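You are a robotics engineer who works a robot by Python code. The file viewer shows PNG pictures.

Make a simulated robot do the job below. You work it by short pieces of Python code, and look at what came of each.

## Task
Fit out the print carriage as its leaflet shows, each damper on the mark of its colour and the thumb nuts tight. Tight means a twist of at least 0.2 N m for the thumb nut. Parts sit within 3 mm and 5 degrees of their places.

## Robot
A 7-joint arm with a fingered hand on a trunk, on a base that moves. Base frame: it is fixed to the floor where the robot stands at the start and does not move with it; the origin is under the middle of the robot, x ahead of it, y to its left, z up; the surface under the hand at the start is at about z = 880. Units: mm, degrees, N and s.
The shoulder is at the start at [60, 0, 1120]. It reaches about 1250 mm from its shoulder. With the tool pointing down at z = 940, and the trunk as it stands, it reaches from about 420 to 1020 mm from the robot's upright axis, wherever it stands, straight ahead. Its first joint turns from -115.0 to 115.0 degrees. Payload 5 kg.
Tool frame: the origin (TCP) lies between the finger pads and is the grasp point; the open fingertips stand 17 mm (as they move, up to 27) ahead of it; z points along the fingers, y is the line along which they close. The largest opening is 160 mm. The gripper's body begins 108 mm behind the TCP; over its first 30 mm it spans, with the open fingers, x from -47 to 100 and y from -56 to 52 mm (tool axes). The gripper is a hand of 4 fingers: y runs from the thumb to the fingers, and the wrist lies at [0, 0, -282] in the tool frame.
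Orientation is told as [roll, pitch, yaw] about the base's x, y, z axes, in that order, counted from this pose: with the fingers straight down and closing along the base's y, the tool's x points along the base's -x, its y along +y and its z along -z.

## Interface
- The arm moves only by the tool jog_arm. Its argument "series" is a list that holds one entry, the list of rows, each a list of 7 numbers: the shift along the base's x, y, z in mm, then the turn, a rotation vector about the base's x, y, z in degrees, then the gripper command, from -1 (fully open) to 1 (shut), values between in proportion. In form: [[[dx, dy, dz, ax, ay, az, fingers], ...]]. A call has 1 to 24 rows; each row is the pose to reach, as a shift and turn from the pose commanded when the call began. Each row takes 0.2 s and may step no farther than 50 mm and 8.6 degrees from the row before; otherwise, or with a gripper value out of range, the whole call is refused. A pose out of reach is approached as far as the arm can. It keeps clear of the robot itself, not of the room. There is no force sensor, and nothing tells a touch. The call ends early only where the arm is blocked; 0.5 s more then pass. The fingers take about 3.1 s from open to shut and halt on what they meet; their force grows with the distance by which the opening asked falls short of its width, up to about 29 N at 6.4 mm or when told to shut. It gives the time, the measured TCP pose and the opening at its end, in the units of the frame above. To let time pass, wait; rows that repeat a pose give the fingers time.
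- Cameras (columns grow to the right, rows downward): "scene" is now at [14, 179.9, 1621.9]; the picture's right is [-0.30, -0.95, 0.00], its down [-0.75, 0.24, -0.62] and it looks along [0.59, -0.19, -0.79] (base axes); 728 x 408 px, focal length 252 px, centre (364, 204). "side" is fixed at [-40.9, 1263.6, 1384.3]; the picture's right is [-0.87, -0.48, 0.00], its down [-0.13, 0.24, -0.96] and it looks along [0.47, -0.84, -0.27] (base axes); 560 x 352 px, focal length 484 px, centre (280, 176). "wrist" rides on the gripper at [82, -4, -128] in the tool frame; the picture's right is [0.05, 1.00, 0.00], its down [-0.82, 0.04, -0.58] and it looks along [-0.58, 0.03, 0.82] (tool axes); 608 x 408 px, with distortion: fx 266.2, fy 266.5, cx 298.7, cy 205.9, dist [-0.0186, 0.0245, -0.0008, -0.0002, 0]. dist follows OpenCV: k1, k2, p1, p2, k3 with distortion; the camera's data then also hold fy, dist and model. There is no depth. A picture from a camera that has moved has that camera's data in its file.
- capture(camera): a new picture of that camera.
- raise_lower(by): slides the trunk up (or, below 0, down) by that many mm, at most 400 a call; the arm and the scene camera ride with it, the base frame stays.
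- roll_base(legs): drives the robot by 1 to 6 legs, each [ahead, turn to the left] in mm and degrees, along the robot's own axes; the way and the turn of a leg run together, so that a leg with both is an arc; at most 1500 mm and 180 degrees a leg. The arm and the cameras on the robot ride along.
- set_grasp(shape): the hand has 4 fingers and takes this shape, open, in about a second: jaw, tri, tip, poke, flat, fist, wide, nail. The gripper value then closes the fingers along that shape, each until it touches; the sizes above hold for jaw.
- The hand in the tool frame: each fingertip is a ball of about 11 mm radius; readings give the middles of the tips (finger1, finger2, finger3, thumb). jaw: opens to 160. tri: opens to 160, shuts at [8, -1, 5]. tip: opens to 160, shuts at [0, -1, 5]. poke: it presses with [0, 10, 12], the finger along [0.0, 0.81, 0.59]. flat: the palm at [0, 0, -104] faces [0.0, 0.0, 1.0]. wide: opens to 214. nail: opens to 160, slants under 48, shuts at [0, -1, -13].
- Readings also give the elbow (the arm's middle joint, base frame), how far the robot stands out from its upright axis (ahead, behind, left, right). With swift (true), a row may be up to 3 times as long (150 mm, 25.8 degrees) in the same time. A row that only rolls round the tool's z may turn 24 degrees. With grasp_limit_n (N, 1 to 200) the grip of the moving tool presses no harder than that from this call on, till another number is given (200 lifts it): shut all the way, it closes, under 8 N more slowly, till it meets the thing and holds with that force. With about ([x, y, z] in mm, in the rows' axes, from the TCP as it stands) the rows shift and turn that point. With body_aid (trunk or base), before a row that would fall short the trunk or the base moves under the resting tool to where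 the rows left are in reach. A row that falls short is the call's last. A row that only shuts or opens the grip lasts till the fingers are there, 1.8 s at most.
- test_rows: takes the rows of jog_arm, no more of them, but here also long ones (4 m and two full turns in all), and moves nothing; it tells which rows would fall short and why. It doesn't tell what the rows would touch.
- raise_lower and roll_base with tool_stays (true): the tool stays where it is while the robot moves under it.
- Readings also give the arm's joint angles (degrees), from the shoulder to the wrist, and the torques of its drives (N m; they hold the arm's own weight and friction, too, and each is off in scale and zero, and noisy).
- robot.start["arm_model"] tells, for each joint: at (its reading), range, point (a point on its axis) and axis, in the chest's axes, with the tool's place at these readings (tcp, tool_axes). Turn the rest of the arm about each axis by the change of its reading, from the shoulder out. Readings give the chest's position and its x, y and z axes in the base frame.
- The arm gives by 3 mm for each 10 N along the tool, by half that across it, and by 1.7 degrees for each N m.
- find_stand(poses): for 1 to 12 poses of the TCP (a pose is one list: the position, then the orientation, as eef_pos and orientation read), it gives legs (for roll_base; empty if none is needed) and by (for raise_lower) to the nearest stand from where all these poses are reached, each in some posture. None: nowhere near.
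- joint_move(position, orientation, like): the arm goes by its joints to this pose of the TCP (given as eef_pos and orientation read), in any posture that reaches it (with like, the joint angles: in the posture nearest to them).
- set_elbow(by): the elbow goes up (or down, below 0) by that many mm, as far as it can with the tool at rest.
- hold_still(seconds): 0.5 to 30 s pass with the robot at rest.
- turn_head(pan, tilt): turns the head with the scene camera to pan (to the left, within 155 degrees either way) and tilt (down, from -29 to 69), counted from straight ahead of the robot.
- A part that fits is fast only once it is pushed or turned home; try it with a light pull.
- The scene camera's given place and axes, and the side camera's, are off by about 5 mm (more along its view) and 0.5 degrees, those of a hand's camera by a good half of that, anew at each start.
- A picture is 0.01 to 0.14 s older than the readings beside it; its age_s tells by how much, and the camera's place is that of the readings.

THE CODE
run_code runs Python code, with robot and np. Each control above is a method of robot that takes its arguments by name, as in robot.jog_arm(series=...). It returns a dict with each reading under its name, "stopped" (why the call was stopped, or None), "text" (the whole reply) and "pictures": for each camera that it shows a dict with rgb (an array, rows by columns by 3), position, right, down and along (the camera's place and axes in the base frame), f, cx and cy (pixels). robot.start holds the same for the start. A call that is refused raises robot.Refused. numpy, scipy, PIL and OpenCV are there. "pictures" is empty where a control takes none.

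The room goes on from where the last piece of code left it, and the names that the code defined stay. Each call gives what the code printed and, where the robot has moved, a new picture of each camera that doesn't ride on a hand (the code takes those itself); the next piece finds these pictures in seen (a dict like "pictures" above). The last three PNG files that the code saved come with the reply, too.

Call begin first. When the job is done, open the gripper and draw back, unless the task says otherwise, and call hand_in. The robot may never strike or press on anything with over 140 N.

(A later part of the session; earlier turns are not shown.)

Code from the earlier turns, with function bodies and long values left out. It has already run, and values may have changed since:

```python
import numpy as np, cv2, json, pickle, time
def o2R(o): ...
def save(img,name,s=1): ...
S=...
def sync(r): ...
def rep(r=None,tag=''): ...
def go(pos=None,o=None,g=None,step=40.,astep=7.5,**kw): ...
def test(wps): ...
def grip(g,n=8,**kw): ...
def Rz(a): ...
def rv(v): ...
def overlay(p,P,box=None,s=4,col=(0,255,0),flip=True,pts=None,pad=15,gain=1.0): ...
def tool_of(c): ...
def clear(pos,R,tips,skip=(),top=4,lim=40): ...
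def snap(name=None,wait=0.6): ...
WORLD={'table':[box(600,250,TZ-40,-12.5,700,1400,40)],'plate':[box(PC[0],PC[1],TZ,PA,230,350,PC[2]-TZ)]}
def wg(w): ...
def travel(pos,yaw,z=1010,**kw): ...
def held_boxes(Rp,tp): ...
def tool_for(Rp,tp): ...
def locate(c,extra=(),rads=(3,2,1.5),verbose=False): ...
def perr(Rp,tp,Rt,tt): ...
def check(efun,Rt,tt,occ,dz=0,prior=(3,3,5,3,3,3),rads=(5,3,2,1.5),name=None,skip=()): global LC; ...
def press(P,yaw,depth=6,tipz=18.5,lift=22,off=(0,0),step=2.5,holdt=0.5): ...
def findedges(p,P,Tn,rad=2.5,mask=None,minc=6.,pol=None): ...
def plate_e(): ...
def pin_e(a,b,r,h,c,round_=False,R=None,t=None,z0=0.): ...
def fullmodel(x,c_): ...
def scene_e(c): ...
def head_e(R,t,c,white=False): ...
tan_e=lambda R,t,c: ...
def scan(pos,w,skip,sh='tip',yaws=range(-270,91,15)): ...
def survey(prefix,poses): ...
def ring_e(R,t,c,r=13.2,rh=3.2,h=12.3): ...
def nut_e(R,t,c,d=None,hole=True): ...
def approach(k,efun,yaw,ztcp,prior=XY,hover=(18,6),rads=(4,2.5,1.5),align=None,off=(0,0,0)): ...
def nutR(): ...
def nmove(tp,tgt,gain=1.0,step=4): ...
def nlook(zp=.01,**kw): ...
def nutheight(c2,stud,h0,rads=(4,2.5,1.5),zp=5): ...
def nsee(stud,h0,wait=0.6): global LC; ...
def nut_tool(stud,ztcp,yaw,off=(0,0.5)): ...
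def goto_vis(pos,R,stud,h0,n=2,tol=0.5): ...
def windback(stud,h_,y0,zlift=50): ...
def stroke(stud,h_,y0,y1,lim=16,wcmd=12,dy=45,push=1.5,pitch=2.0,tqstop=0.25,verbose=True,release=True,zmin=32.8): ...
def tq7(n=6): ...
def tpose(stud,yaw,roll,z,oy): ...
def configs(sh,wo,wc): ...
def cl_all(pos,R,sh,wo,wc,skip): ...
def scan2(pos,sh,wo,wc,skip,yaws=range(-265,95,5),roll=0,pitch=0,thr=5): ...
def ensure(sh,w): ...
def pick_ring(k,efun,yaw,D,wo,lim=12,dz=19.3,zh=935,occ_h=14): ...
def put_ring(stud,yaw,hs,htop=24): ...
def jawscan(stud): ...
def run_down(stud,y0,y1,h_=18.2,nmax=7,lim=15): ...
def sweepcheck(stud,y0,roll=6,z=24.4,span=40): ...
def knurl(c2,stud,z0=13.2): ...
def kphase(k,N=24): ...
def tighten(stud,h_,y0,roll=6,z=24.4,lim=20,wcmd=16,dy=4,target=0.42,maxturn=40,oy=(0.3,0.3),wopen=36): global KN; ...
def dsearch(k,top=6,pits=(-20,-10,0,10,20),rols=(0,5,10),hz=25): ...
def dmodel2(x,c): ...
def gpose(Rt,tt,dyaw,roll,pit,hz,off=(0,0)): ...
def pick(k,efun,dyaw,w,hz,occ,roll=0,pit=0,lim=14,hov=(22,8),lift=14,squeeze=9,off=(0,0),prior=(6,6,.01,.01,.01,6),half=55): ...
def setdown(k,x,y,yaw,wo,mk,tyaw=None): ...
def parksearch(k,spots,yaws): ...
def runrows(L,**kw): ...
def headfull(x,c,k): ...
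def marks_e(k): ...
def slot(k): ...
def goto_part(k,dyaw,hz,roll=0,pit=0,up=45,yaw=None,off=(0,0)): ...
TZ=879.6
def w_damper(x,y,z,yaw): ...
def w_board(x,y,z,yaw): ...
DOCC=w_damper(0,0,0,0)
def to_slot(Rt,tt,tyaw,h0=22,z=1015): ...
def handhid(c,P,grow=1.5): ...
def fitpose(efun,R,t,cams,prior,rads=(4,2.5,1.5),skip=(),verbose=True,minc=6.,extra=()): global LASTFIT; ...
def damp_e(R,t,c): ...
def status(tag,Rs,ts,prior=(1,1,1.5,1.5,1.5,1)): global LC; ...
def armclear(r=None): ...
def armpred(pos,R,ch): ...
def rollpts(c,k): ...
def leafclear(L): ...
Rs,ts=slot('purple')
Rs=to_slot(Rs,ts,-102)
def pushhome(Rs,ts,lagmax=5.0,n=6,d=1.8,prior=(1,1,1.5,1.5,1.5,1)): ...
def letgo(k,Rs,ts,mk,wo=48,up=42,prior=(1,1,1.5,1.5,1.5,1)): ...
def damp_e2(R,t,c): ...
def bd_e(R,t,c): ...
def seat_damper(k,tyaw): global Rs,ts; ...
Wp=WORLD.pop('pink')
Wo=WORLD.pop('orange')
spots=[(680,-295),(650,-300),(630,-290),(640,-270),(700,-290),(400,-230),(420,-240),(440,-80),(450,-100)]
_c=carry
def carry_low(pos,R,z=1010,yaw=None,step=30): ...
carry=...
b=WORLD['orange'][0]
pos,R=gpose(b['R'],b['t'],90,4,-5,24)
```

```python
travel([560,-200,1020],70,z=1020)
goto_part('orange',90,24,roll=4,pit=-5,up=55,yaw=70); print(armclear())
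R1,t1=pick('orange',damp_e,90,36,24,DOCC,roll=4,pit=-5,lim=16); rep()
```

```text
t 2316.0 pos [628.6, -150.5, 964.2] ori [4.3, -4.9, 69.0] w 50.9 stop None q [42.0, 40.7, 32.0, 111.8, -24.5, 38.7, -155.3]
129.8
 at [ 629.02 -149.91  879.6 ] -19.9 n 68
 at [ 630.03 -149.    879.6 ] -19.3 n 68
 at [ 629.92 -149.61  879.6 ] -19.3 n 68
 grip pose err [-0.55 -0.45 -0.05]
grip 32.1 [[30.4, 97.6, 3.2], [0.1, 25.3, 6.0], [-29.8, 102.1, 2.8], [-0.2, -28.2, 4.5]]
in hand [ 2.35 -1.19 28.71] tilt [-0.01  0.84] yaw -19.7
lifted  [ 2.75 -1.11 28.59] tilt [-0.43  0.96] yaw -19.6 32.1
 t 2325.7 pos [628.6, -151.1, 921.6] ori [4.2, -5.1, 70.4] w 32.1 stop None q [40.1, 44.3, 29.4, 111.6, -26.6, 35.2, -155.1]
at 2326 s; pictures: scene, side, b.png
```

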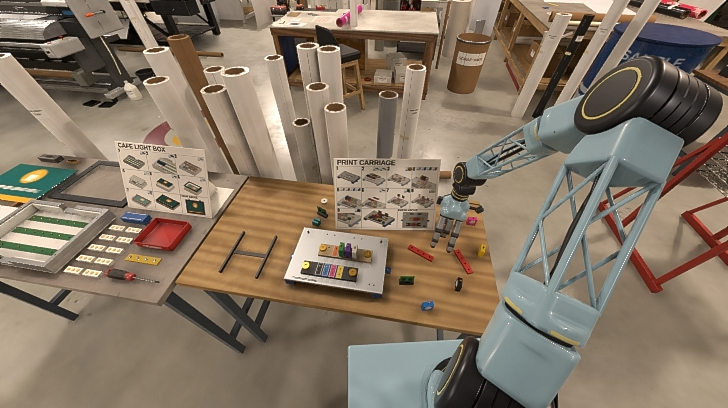

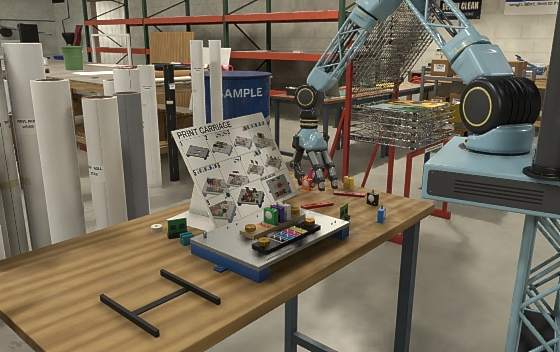

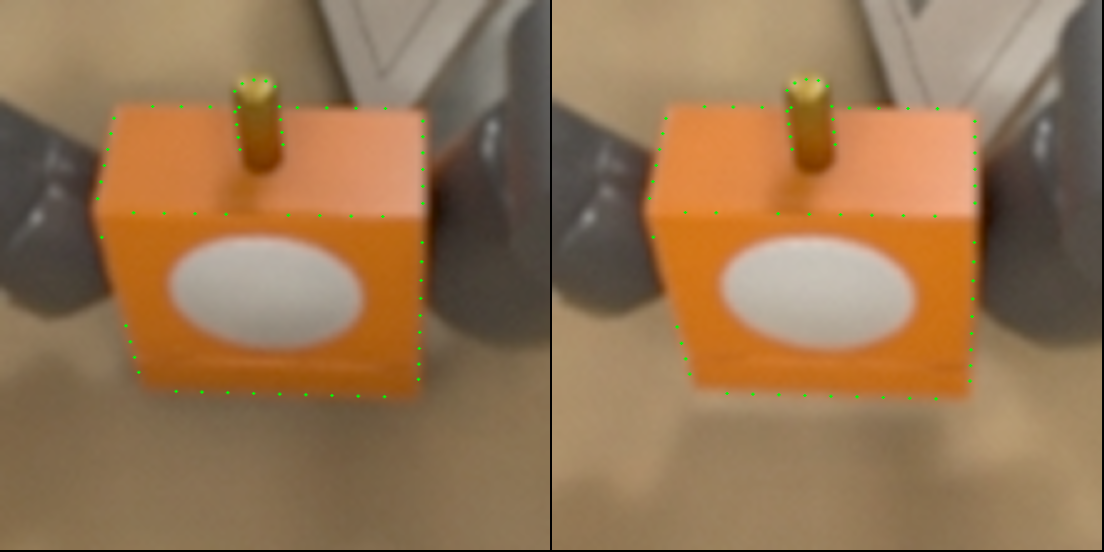

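```python
go([S.pos[0]-15,S.pos[1],985],step=12); go([530,-60,1040],step=25); go([525,100,1040])
ok=seat_damper('orange',-102); rep(); print(ok)
```

```text
seat clearance [(6.7, 'green', 1), (10.3, 'tan_pins', 1), (11.7, 'tan', 3), (23.8, 'plate', 3)]
 servo err [-1.21  0.33 11.94] [-1.13 -0.02 -0.45] inhand [ 2.53 -1.06 28.47]
 servo err [0.29 0.25 0.3 ] [-0.43 -0.    0.14] inhand [ 2.51 -1.02 28.42]
 h 9 err [ 0.49 -0.56  9.11] [-0.49  0.06  0.26] slip 0.07 0.15 tool-cmd [-0.65  0.41  1.18] tq [-32.92  -9.62  -0.31]
 h 8 err [-0.49 -0.39  7.56] [-0.63  0.06  0.13] slip 0.17 0.18 tool-cmd [-1.29  0.57  0.75] tq [-32.57  -9.55  -0.33]
 h 6 err [-0.45 -0.04  6.37] [-0.52  0.03  0.13] slip 0.10 0.12 tool-cmd [-1.57  0.65  1.11] tq [-32.84  -9.07  -0.18]
 h 4 err [-0.37  0.14  3.02] [-0.5   0.01  0.05] slip 0.05 0.09 tool-cmd [-1.68  0.8   0.1 ] tq [-33.29  -9.36  -0.29]
 h 2 err [-0.16 -0.53  2.82] [-0.41 -0.01  0.11] slip 0.03 0.11 tool-cmd [-1.77  0.19  0.92] tq [-32.65  -9.92  -0.2 ]
 push part [-0.13  0.1   0.75] [ 0.04 -0.08  0.14] tool h 29.12 lag [-1.72  0.4   0.48] tq [-33.12  -9.23] 31.7
 push part [ 0.04 -0.14 -0.44] [-0.22  0.    0.15] tool h 27.84 lag [-1.55  0.4   1.01] tq [-31.87  -8.82] 31.7
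 push part [ 0.02 -0.11 -0.36] [-0.12  0.1   0.1 ] tool h 27.60 lag [-1.57  0.41  2.57] tq [-31.17  -8.44] 31.6
 push part [ 0.14 -0.13 -0.43] [-0.13 -0.13  0.29] tool h 27.23 lag [-1.65  0.46  3.99] tq [-27.72  -7.95] 31.7
 push part [ 0.12 -0.17 -0.53] [-0.02 -0.1   0.18] tool h 26.90 lag [-1.73  0.49  5.28] tq [-26.03  -7.51] 32.1
 t 2351.3 pos [539.3, 284.0, 958.5] ori [3.5, -4.6, -101.7] w 32.1 stop None q [-44.4, 34.3, -13.0, 118.8, 3.0, 28.4, 42.3]
True
at 2351 s; pictures: scene, side, b.png
```

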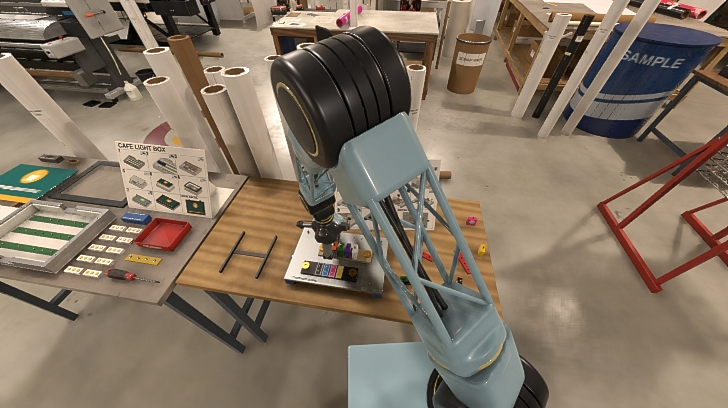

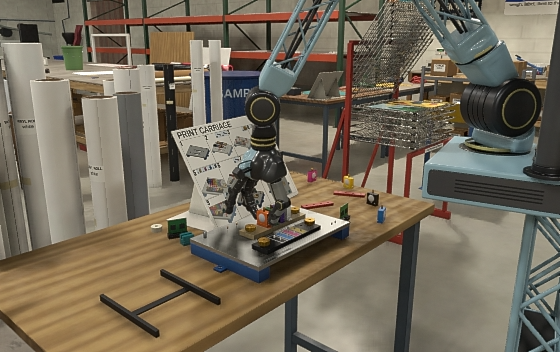

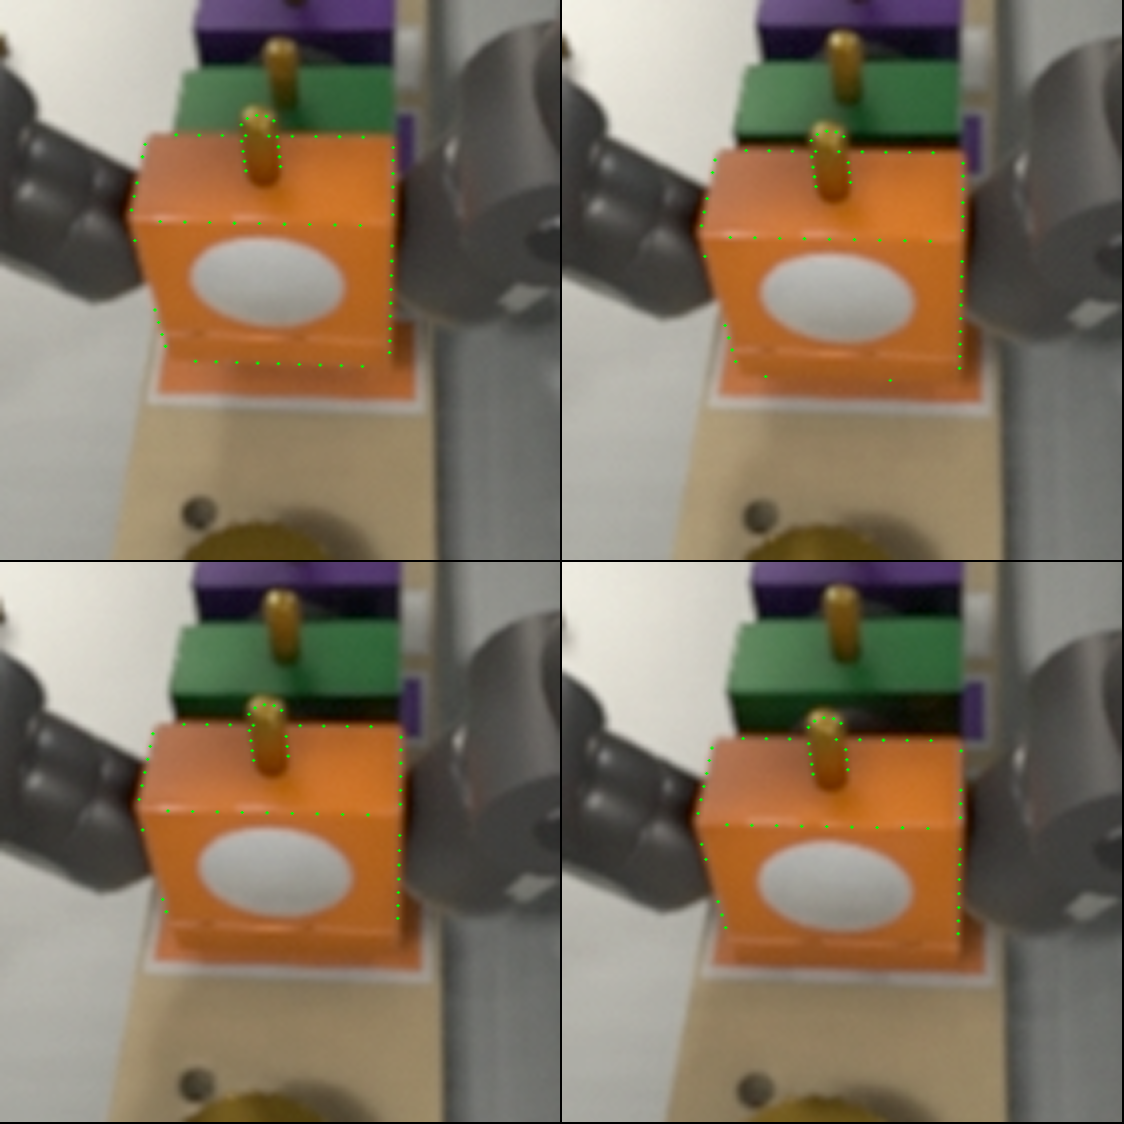

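```python
Rp,tp=letgo('orange',Rs,ts,w_damper,prior=(.5,.5,1.5,.5,.7,.7))
go([S.pos[0],S.pos[1],1045],[0,0,-100]); go([520,250,1045])
r=robot.roll_base(legs=[[-138,0]],tool_stays=True); sync(r); print(r['robot x, y, heading'],r['stopped'],r['chest position'])
r=robot.raise_lower(by=float(1120-r['chest position'][2]),tool_stays=True); sync(r); rep(); print(r['chest position'])
travel([470,262,1030],-12,z=1045); go([450,266,1020],o2R([0,0,-12])@rv([0,-25,0])); r=robot.set_elbow(by=300); sync(r); rep()
c=snap(); c2=locate(c,rads=(5,3,2,1.5),verbose=True); print(tool_of(c2)[0]-tool_of(c)[0]); PP=[]
for k in ('white','purple','green','orange'):
    Rq,tq=slot(k); Rp,tp=fitpose(damp_e,Rq,tq,[c2],(.3,.3,2,.5,.5,.5),rads=(3,2,1.5),skip=[k],verbose=False); print(k,*perr(Rp,tp,Rq,tq),len(LASTFIT[0][1])); PP.append(LASTFIT[0][1])
save(overlay(c2,np.vstack(PP),[150,80,450,330],4),'b.png')
```

```text
neutral part [ 0.04  0.29 -0.24] [ 0.39 -0.02  0.01] tool h 27.64 lag [-1.69  0.43  1.74] tq [-31.47  -9.07] 31.9
 open part [ 0.13  0.43 -0.01] [ 0.   -0.13  0.08] tool h 26.30 lag [-1.58  0.67  0.4 ] tq [-32.66  -8.95] 49.0
check [0.   0.52 0.47] [-0.09  0.04 -0.06]
[-139.6, 1.6, -0.0] None [-139.5, 0.6, 1234.8]
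 t 2365.0 pos [522.4, 249.8, 1046.0] ori [0.4, -0.1, -100.3] w 49.0 stop None q [-31.1, 25.0, -10.5, 100.3, 5.0, 54.9, 28.8]
[-137.6, 0.9, 1122.1]
 t 2370.4 pos [450.6, 267.5, 1019.4] ori [0.1, -25.1, -12.0] w 49.0 stop None q [-38.6, 14.8, -3.6, 124.0, -37.5, 28.8, -11.7]
fit n [198] med [0.12]
[ 0.34 -0.24  0.24]
white [-0.11 -0.48 -0.63] [ 0.22 -0.32 -0.34] 48
purple [-0.06  0.08  0.23] [ 0.16 -0.1  -0.06] 62
green [ 0.01 -0.07  0.13] [-0.1   0.31  0.16] 44
orange [-0.02 -0.12  0.42] [-0.12  0.11 -0.83] 67
at 2371 s; pictures: scene, side, a.png, b.png
```

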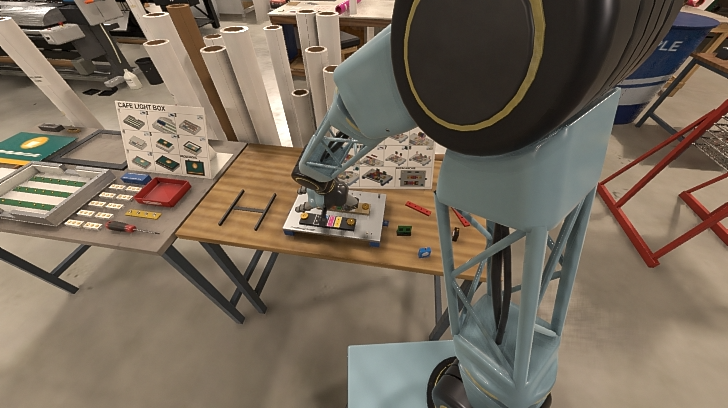

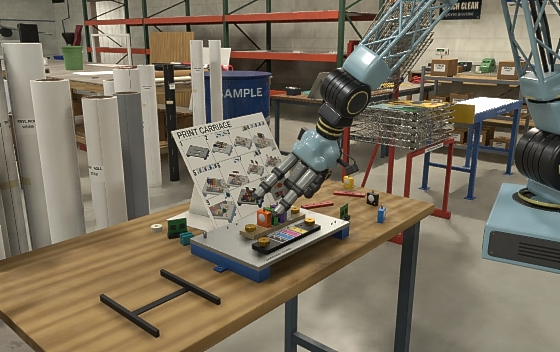

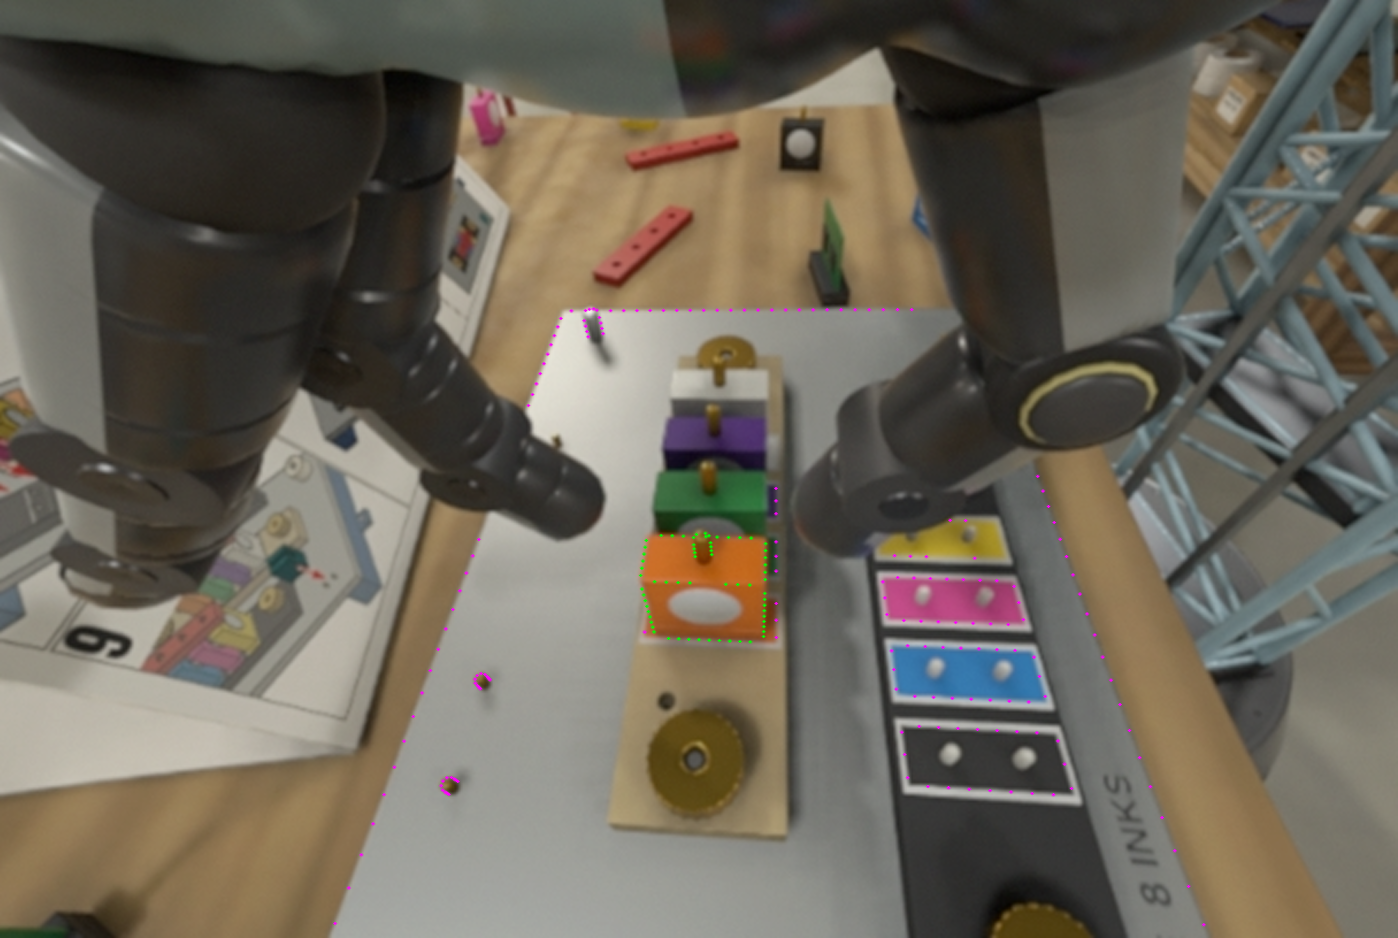

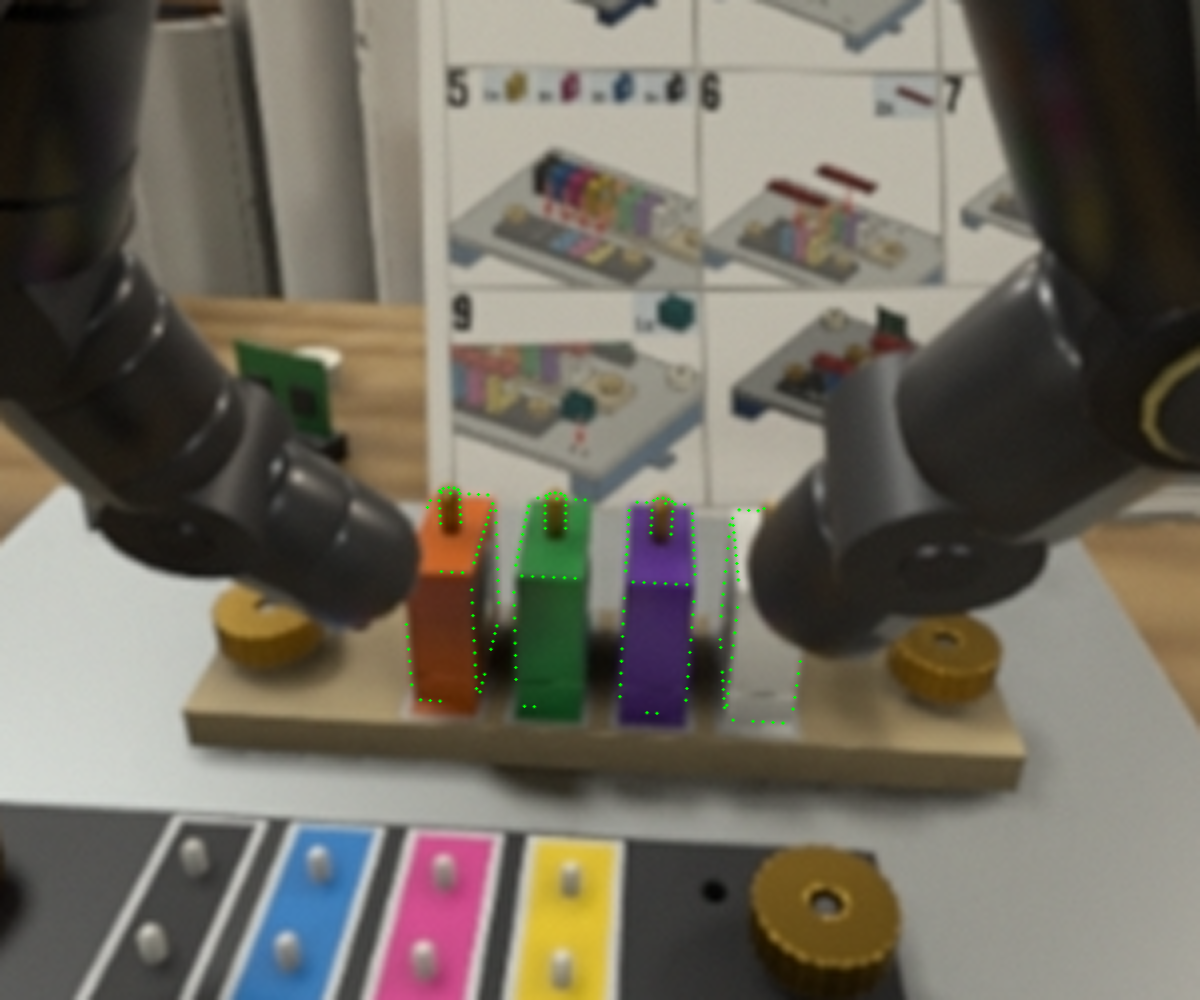

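```python
for k in ('black','blue','pink','yellow'):
    print(k,WORLD[k][0]['t'],WORLD[k][0]['yaw'])
    for q in dsearch(k,top=4,pits=(-10,-5,0,5,10),rols=(0,3,6)): print('  ',q)
    Rq,tq=slot(k)
    for rol in (0,4):
        pos,R=gpose(Rq,tq,90,rol,0,24); print('  seat',rol,cl_all(pos,R,'tip',48,33,('blk_pins','blk')),clear(pos,R,configs('tip',48,33)[3]))
```

```text
black [ 400.23 -151.72  879.6 ] -20.59700362970668
   ((32.2, 'r2', 3), 69, 36, 0, 0)
   ((20.8, 'bd1', 0), -21, 16, 0, 0)
   ((40, '', 0), -201, 16, 0, 0)
   ((31.5, 'r2', 3), 69, 36, 0, 3)
  seat 0 (20.6, 'tan', 3) [(10.3, 'blk_pins', 1), (12.4, 'blk', 1), (24.9, 'plate', 1), (25.7, 'tan', 3)]
  seat 4 (18.6, 'tan', 3) [(11.7, 'blk_pins', 1), (12.4, 'blk', 3), (24.0, 'orange', 3), (24.3, 'plate', 3)]
blue [331.03 -23.35 879.6 ] -85.30240694547024
   ((19.8, 'plate', 2), 5, 36, 0, 0)
   ((33.3, 'bd1', 3), 95, 16, 0, 0)
   ((22.1, 'plate', 2), 5, 36, 0, 3)
   ((29.7, 'bd1', 3), 95, 16, 0, 3)
  seat 0 (7.3, 'orange', 3) [(10.3, 'blk_pins', 1), (12.1, 'orange', 3), (12.4, 'blk', 1), (24.9, 'plate', 1)]
  seat 4 (4.1, 'orange', 3) [(8.6, 'orange', 3), (11.7, 'blk_pins', 1), (12.3, 'blk', 3), (24.0, 'green', 3)]
pink [ 679.63 -296.02  879.6 ] -99.76434303538204
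   ((40, '', 0), -190, 36, 0, 0)
   ((17.3, 'w1', 2), -10, 36, 0, 0)
   ((40, '', 0), -100, 16, 0, 0)
   ((40, '', 0), -190, 36, 0, 3)
  seat 0 (6.2, 'orange', 3) [(10.3, 'blk_pins', 1), (11.3, 'orange', 3), (12.2, 'green', 3), (12.4, 'blk', 1)]
  seat 4 (2.8, 'orange', 3) [(7.6, 'orange', 3), (8.6, 'green', 3), (11.7, 'blk_pins', 1), (12.3, 'blk', 3)]
yellow [ 531.93 -282.91  879.6 ] -27.108978023541972
   ((40, '', 0), -207, 16, 0, 0)
   ((40, '', 0), -207, 16, 0, 3)
   ((40, '', 0), -207, 16, -5, 0)
   ((40, '', 0), -207, 16, 5, 0)
  seat 0 (6.2, 'green', 3) [(10.3, 'blk_pins', 1), (11.3, 'green', 3), (12.2, 'purple', 3), (12.4, 'blk', 1)]
  seat 4 (2.8, 'green', 3) [(7.6, 'green', 3), (8.6, 'purple', 3), (11.7, 'blk_pins', 1), (12.3, 'blk', 3)]
at 2371 s; pictures: none, as the robot has not moved
```

```python
go([450,250,1045],[0,0,-12]); grip(wg(50),2)
goto_part('black',90,24,roll=-1,pit=0,up=55,yaw=69); print(S.last['elbow'])
R1,t1=pick('black',damp_e,90,36,24,DOCC,roll=-1,pit=0,lim=16); rep()
```

```text
t 2379.1 pos [400.7, -152.8, 966.2] ori [-1.1, -0.1, 69.4] w 50.6 stop None q [32.9, 17.3, 17.5, 126.2, -8.6, 36.5, -168.9]
[86.4, -90.1, 1582.6]
 at [ 399.82 -150.49  879.6 ] -20.1 n 70
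 at [ 399.77 -150.69  879.6 ] -19.0 n 69
 at [ 398.72 -151.09  879.6 ] -19.8 n 69
 grip pose err [-0.48 -0.19 -0.09]
grip 32.3 [[29.1, 102.3, 1.0], [-0.4, 24.5, 5.8], [-30.1, 104.3, 0.0], [-0.5, -29.1, 4.0]]
in hand [ 0.18 -0.66 29.56] tilt [-1.65 -0.74] yaw -20.3
lifted  [ 0.23 -0.57 29.33] tilt [-1.3  -0.73] yaw -20.4 32.2
 t 2389.0 pos [399.0, -150.9, 922.5] ori [-1.1, 0.1, 70.1] w 32.2 stop None q [36.9, 22.1, 22.7, 127.5, -16.4, 31.9, -162.1]
at 2389 s; pictures: scene, side, b.png
```

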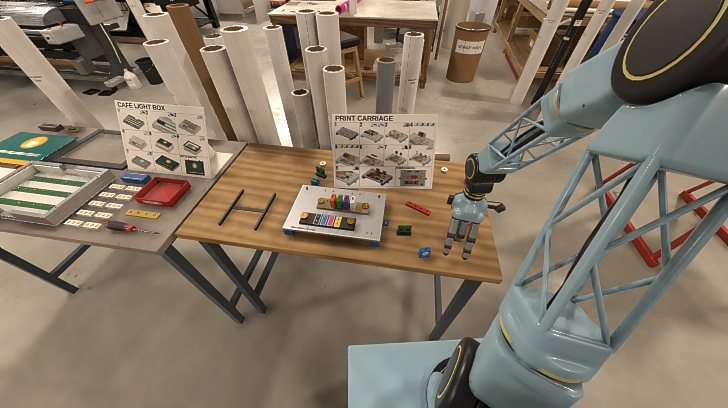

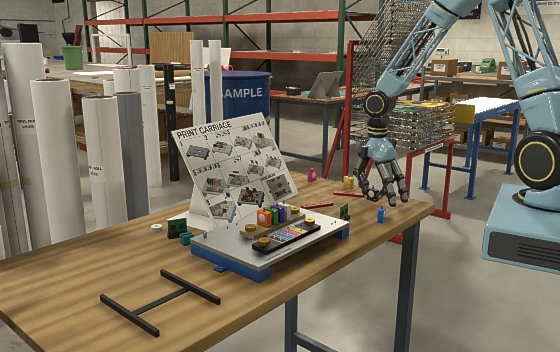

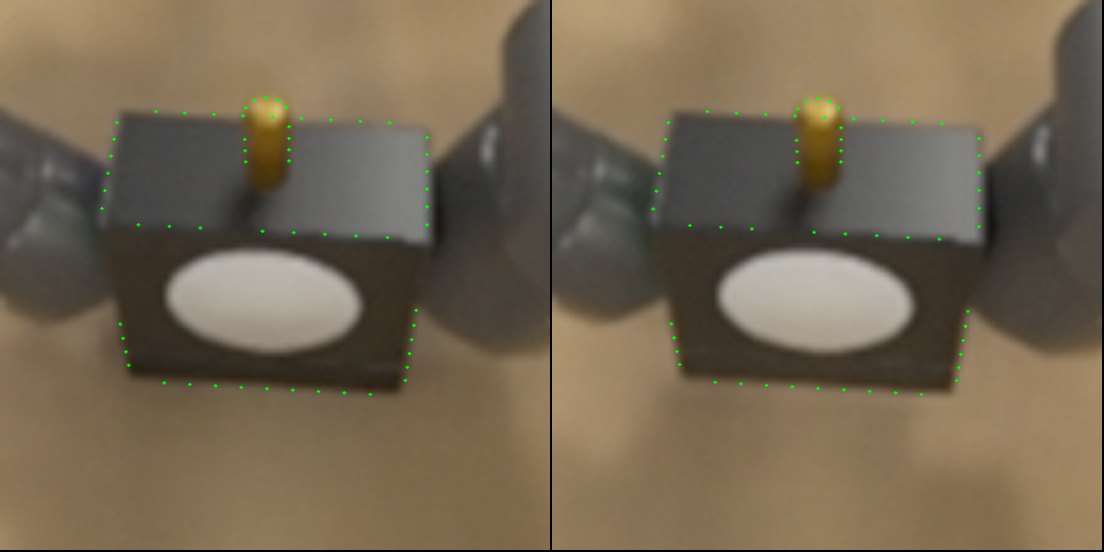

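```python
go([S.pos[0],S.pos[1],1040],step=15)
ok=seat_damper('black',78); rep(); print(ok)
```

```text
seat clearance [(10.0, 'blk_pins', 1), (12.9, 'blk', 1), (25.4, 'plate', 1), (26.4, 'tan', 3)]
 servo err [ 1.5   0.71 11.55] [0.35 0.17 0.  ] inhand [ 0.52 -0.61 28.52]
 servo err [-0.31  0.08 -0.43] [0.03 0.27 0.12] inhand [ 0.54 -0.6  28.29]
 h 9 err [-0.27  0.24  9.39] [-0.1   0.28  0.2 ] slip 0.05 0.12 tool-cmd [ 1.29  1.25 -0.55] tq [-33.13 -12.26  -0.11]
 h 8 err [-0.12 -0.86  7.79] [-0.61  0.43  0.51] slip 0.56 0.64 tool-cmd [ 1.31  0.81 -0.76] tq [-33.08 -12.47  -0.1 ]
 h 6 err [-0.34 -0.13  6.11] [-1.55  0.69  0.58] slip 0.54 0.93 tool-cmd [ 1.32  1.6  -0.65] tq [-33.68 -12.94  -0.19]
 h 4 err [-0.29 -1.07  3.85] [-1.58  0.91  0.78] slip 0.22 0.30 tool-cmd [ 1.21  0.74 -0.8 ] tq [-32.98 -12.33  -0.19]
 h 2 err [-0.4  -0.75  1.95] [-1.66  1.01  0.9 ] slip 0.08 0.20 tool-cmd [ 1.04  0.68 -0.86] tq [-33.99 -12.61  -0.15]
 push part [0.14 0.08 0.45] [-0.36  0.26  0.31] tool h 28.43 lag [ 1.15  0.87 -0.84] tq [-34.06 -12.72] 32.2
 push part [ 0.04  0.23 -0.06] [-0.28 -0.27  0.43] tool h 27.99 lag [1.08 0.55 0.52] tq [-31.9  -11.98] 32.0
 push part [ 0.03  0.3  -0.42] [-0.36 -0.33  0.4 ] tool h 27.67 lag [1.04 0.45 2.01] tq [-29.35  -9.72] 32.0
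 push part [-0.05  0.29 -0.06] [-0.3  -0.12  0.2 ] tool h 27.50 lag [1.12 0.54 3.63] tq [-28.16  -9.97] 32.2
 push part [-0.04  0.3  -0.02] [-0.25 -0.08  0.03] tool h 27.20 lag [1.17 0.58 5.13] tq [-26.7   -9.11] 32.3
 t 2409.4 pos [469.5, 342.2, 958.4] ori [-0.2, -0.7, 78.1] w 32.3 stop None q [-6.3, 33.9, 34.0, 104.7, -24.4, 48.2, -116.1]
True
at 2409 s; pictures: scene, side, b.png
```

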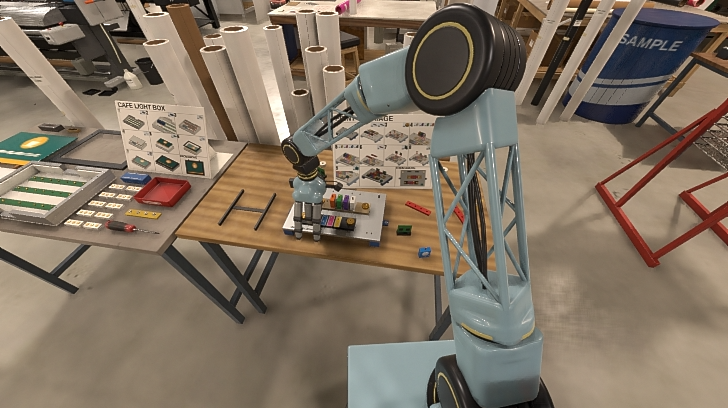

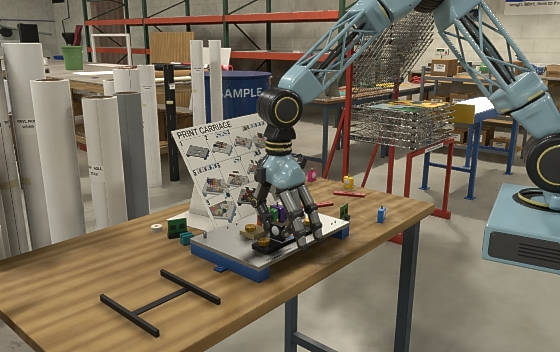

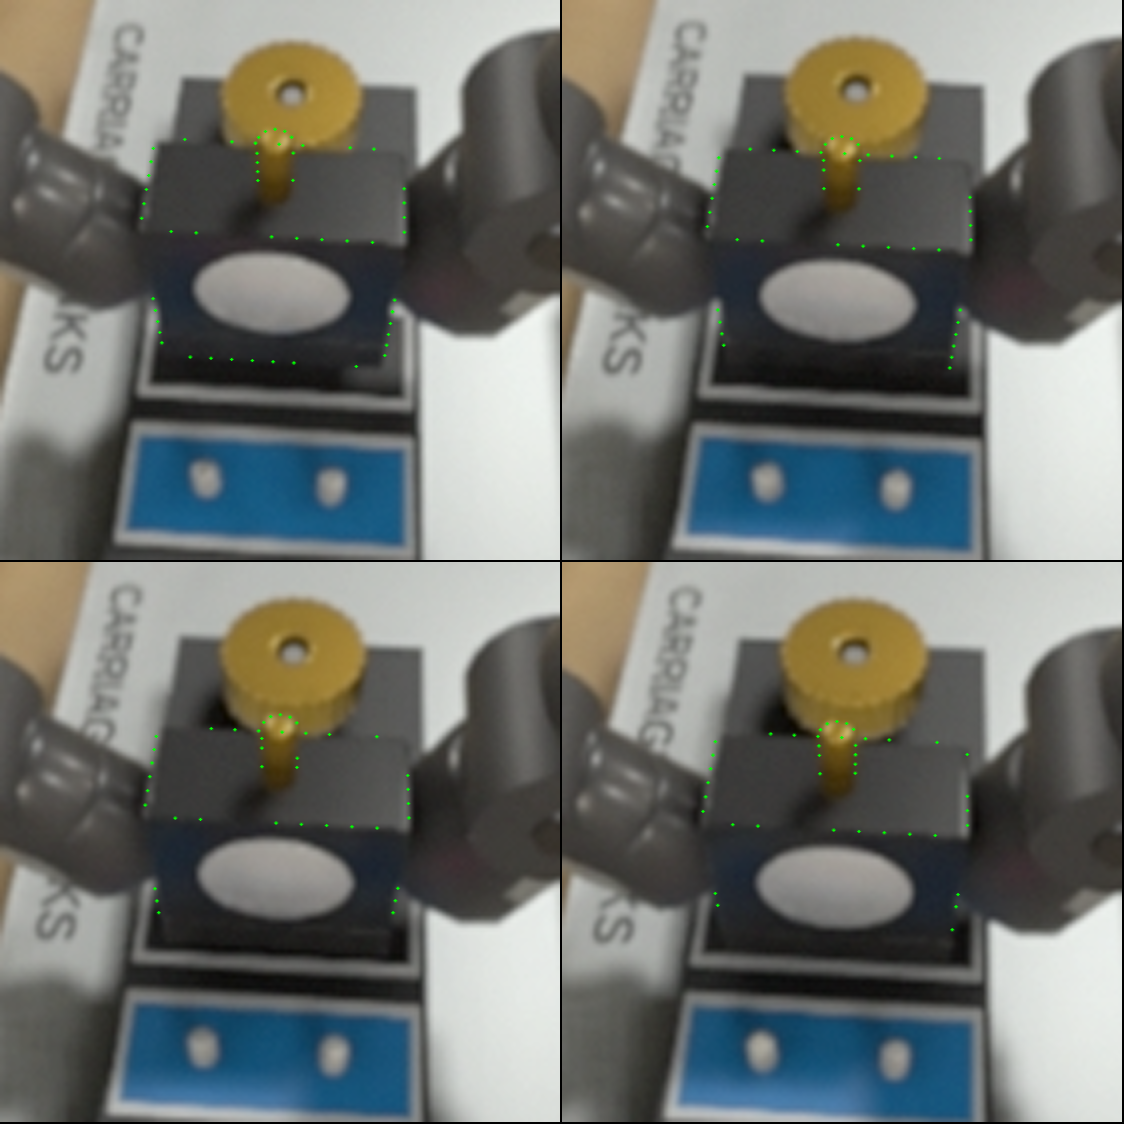

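```python
Rp,tp=letgo('black',Rs,ts,w_damper,wo=45,prior=(.5,.5,1.5,.5,.7,.7))
go([S.pos[0],S.pos[1],1040]); grip(wg(50),2)
b=WORLD['blue'][0]; pos,R=gpose(b['R'],b['t'],90,-1,0,24); print(cl_all(pos,R,'tip',50,33,('blue','table')),test([(pos+[0,0,130],R),(pos+[0,0,50],R),(pos,R)]))
goto_part('blue',90,24,roll=-1,pit=0,up=55,yaw=5); print(S.last['elbow'])
R1,t1=pick('blue',damp_e,90,36,24,DOCC,roll=-1,pit=0,lim=16); rep()
```

```text
neutral part [-0.02 -0.52 -0.09] [-0.68 -0.1  -0.15] tool h 27.66 lag [1.09 0.4  1.46] tq [-29.99 -10.06] 32.3
 open part [ 0.12 -0.68  0.16] [-0.79 -0.28 -0.03] tool h 25.36 lag [ 1.16 -0.41 -0.85] tq [-32.85 -12.28] 47.3
check [-0.04 -0.19 -0.89] [-1.33  0.37  0.33]
(19.5, 'plate', 2) every row is in reach
fingertips at the last pose, as now bent (base frame): [[292.0, 99.0, 921.0], [328.0, 12.0, 901.0], [351.0, 104.0, 921.0], [334.0, -60.0, 905.0]]
 t 2422.0 pos [332.0, -24.5, 963.1] ori [-1.1, 0.4, 4.6] w 50.7 stop None q [19.1, 9.8, 17.9, 137.5, -7.4, 33.6, -90.1]
[44.8, -31.0, 1604.0]
 at [329.99 -23.57 879.6 ] -85.1 n 68
 at [330.48 -23.36 879.6 ] -85.3 n 68
 at [331.  -23.5 879.6] -85.3 n 67
 grip pose err [0.28 0.19 0.63]
grip 32.2 [[29.9, 97.7, 3.2], [-0.5, 24.2, 6.0], [-29.7, 105.8, -1.0], [0.0, -27.8, 4.4]]
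in hand [-0.45  0.11 28.41] tilt [-0.34  0.29] yaw -85.3
lifted  [-0.25  0.17 28.18] tilt [-0.15  0.88] yaw -84.9 32.2
 t 2431.8 pos [331.9, -23.7, 922.4] ori [-1.0, 0.2, 5.1] w 32.2 stop None q [17.5, 14.6, 16.5, 138.8, -11.1, 27.8, -86.9]
at 2432 s; pictures: scene, side, a.png, b.png
```

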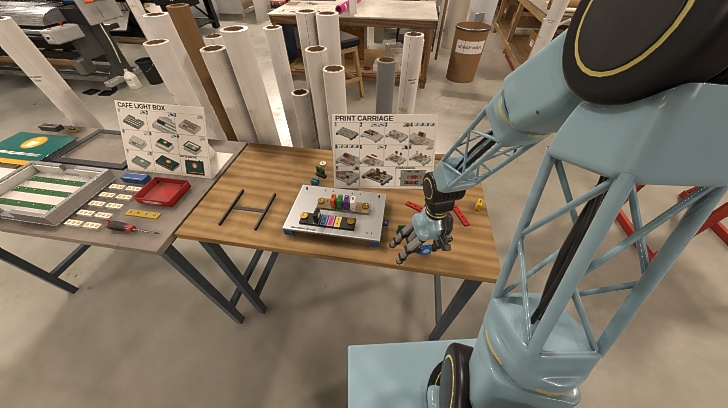

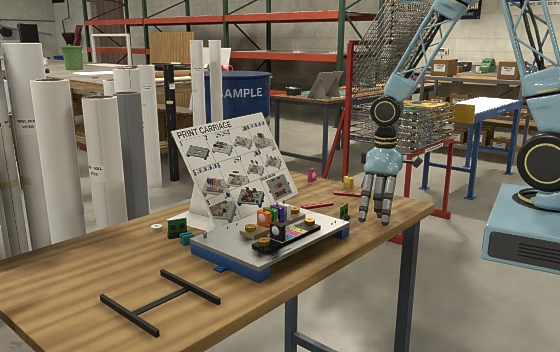

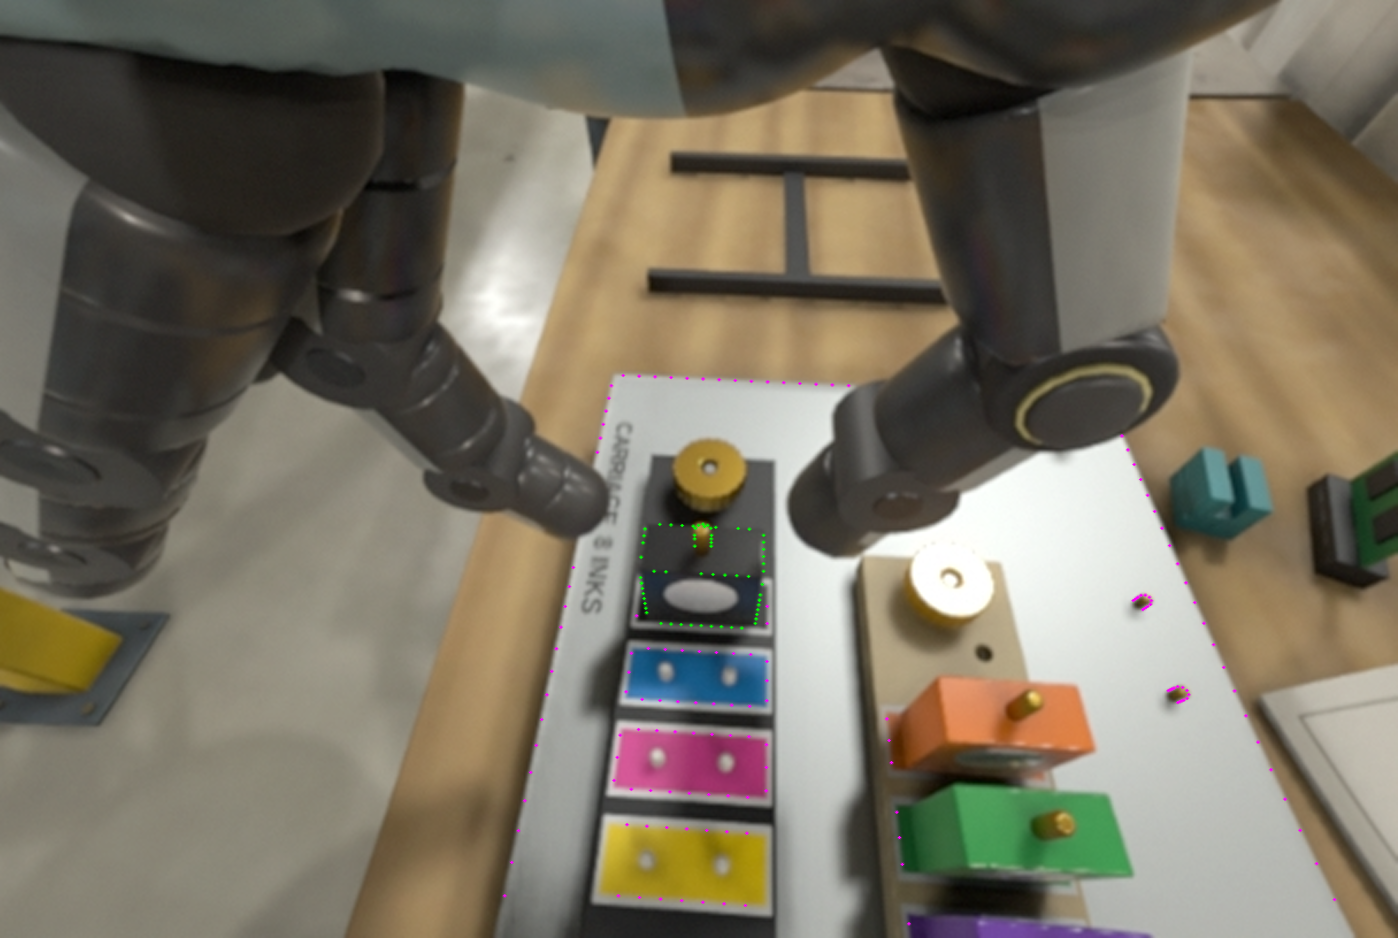

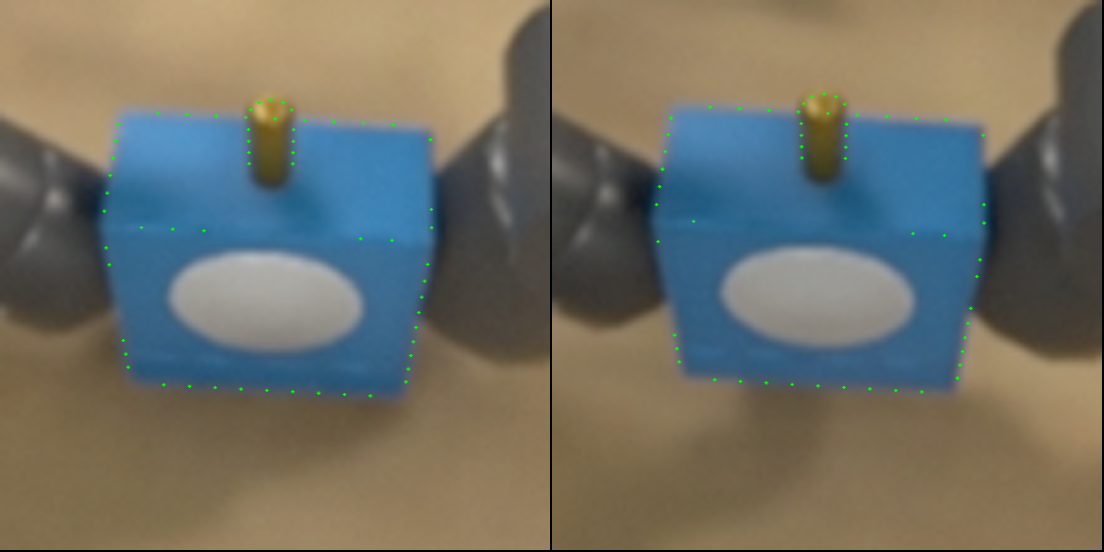

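```python
go([S.pos[0],S.pos[1],1040],step=15)
ok=seat_damper('blue',78); rep(); print(ok)
```

```text
seat clearance [(6.7, 'black', 1), (8.2, 'blk_pins', 1), (11.2, 'blk', 1), (13.1, 'orange', 3)]
 servo err [0.62 0.8  9.95] [ 0.21 -0.2   0.29] inhand [-0.45  0.07 28.43]
 servo err [-0.02  0.31 -0.23] [ 0.16 -0.54  0.51] inhand [-0.52 -0.1  28.55]
 h 9 err [0.09 0.61 8.98] [ 0.25 -0.54  0.43] slip 0.06 0.10 tool-cmd [ 0.76  1.05 -0.92] tq [-31.68 -12.75  -0.12]
 h 8 err [0.14 0.5  8.17] [ 0.24 -0.52  0.49] slip 0.04 0.09 tool-cmd [ 0.92  1.28 -0.75] tq [-31.67 -12.19  -0.19]
 h 6 err [-0.62 -0.57  5.91] [-0.01 -0.57  0.47] slip 0.17 0.27 tool-cmd [ 0.1   0.83 -0.83] tq [-31.55 -12.59  -0.14]
 h 4 err [-0.33 -1.21  4.71] [ 0.03 -0.4   0.39] slip 0.32 0.17 tool-cmd [ 0.13  0.24 -0.15] tq [-31.33 -12.28   0.05]
 h 2 err [-0.29 -0.83  1.97] [-0.   -0.46  0.35] slip 0.04 0.04 tool-cmd [ 0.02  0.16 -0.19] tq [-32.1  -11.66   0.06]
 push part [-0.06 -0.55 -0.22] [ 0.25 -0.43  0.23] tool h 28.56 lag [ 0.21  0.07 -0.32] tq [-32.24 -12.1 ] 32.1
 push part [-0.02 -0.31 -1.33] [-0.14 -0.33  0.09] tool h 27.15 lag [0.3  0.51 0.06] tq [-31.07 -11.46] 32.1
 push part [ 0.08  0.06 -0.87] [-0.49 -0.2   0.02] tool h 27.11 lag [0.36 0.98 1.83] tq [-28.8   -9.06] 32.4
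 push part [ 0.11 -0.05 -0.71] [-0.56 -0.14 -0.06] tool h 26.99 lag [0.37 0.91 3.51] tq [-26.24  -6.91] 31.8
 push part [ 0.07  0.1  -0.94] [-0.55 -0.2  -0.02] tool h 26.70 lag [0.61 0.89 5.01] tq [-24.99  -7.5 ] 32.0
 t 2451.2 pos [464.0, 315.6, 959.3] ori [-0.9, -0.8, 77.8] w 32.0 stop None q [-3.5, 32.1, 34.8, 108.1, -24.9, 46.2, -116.5]
True
at 2451 s; pictures: scene, side, b.png
```

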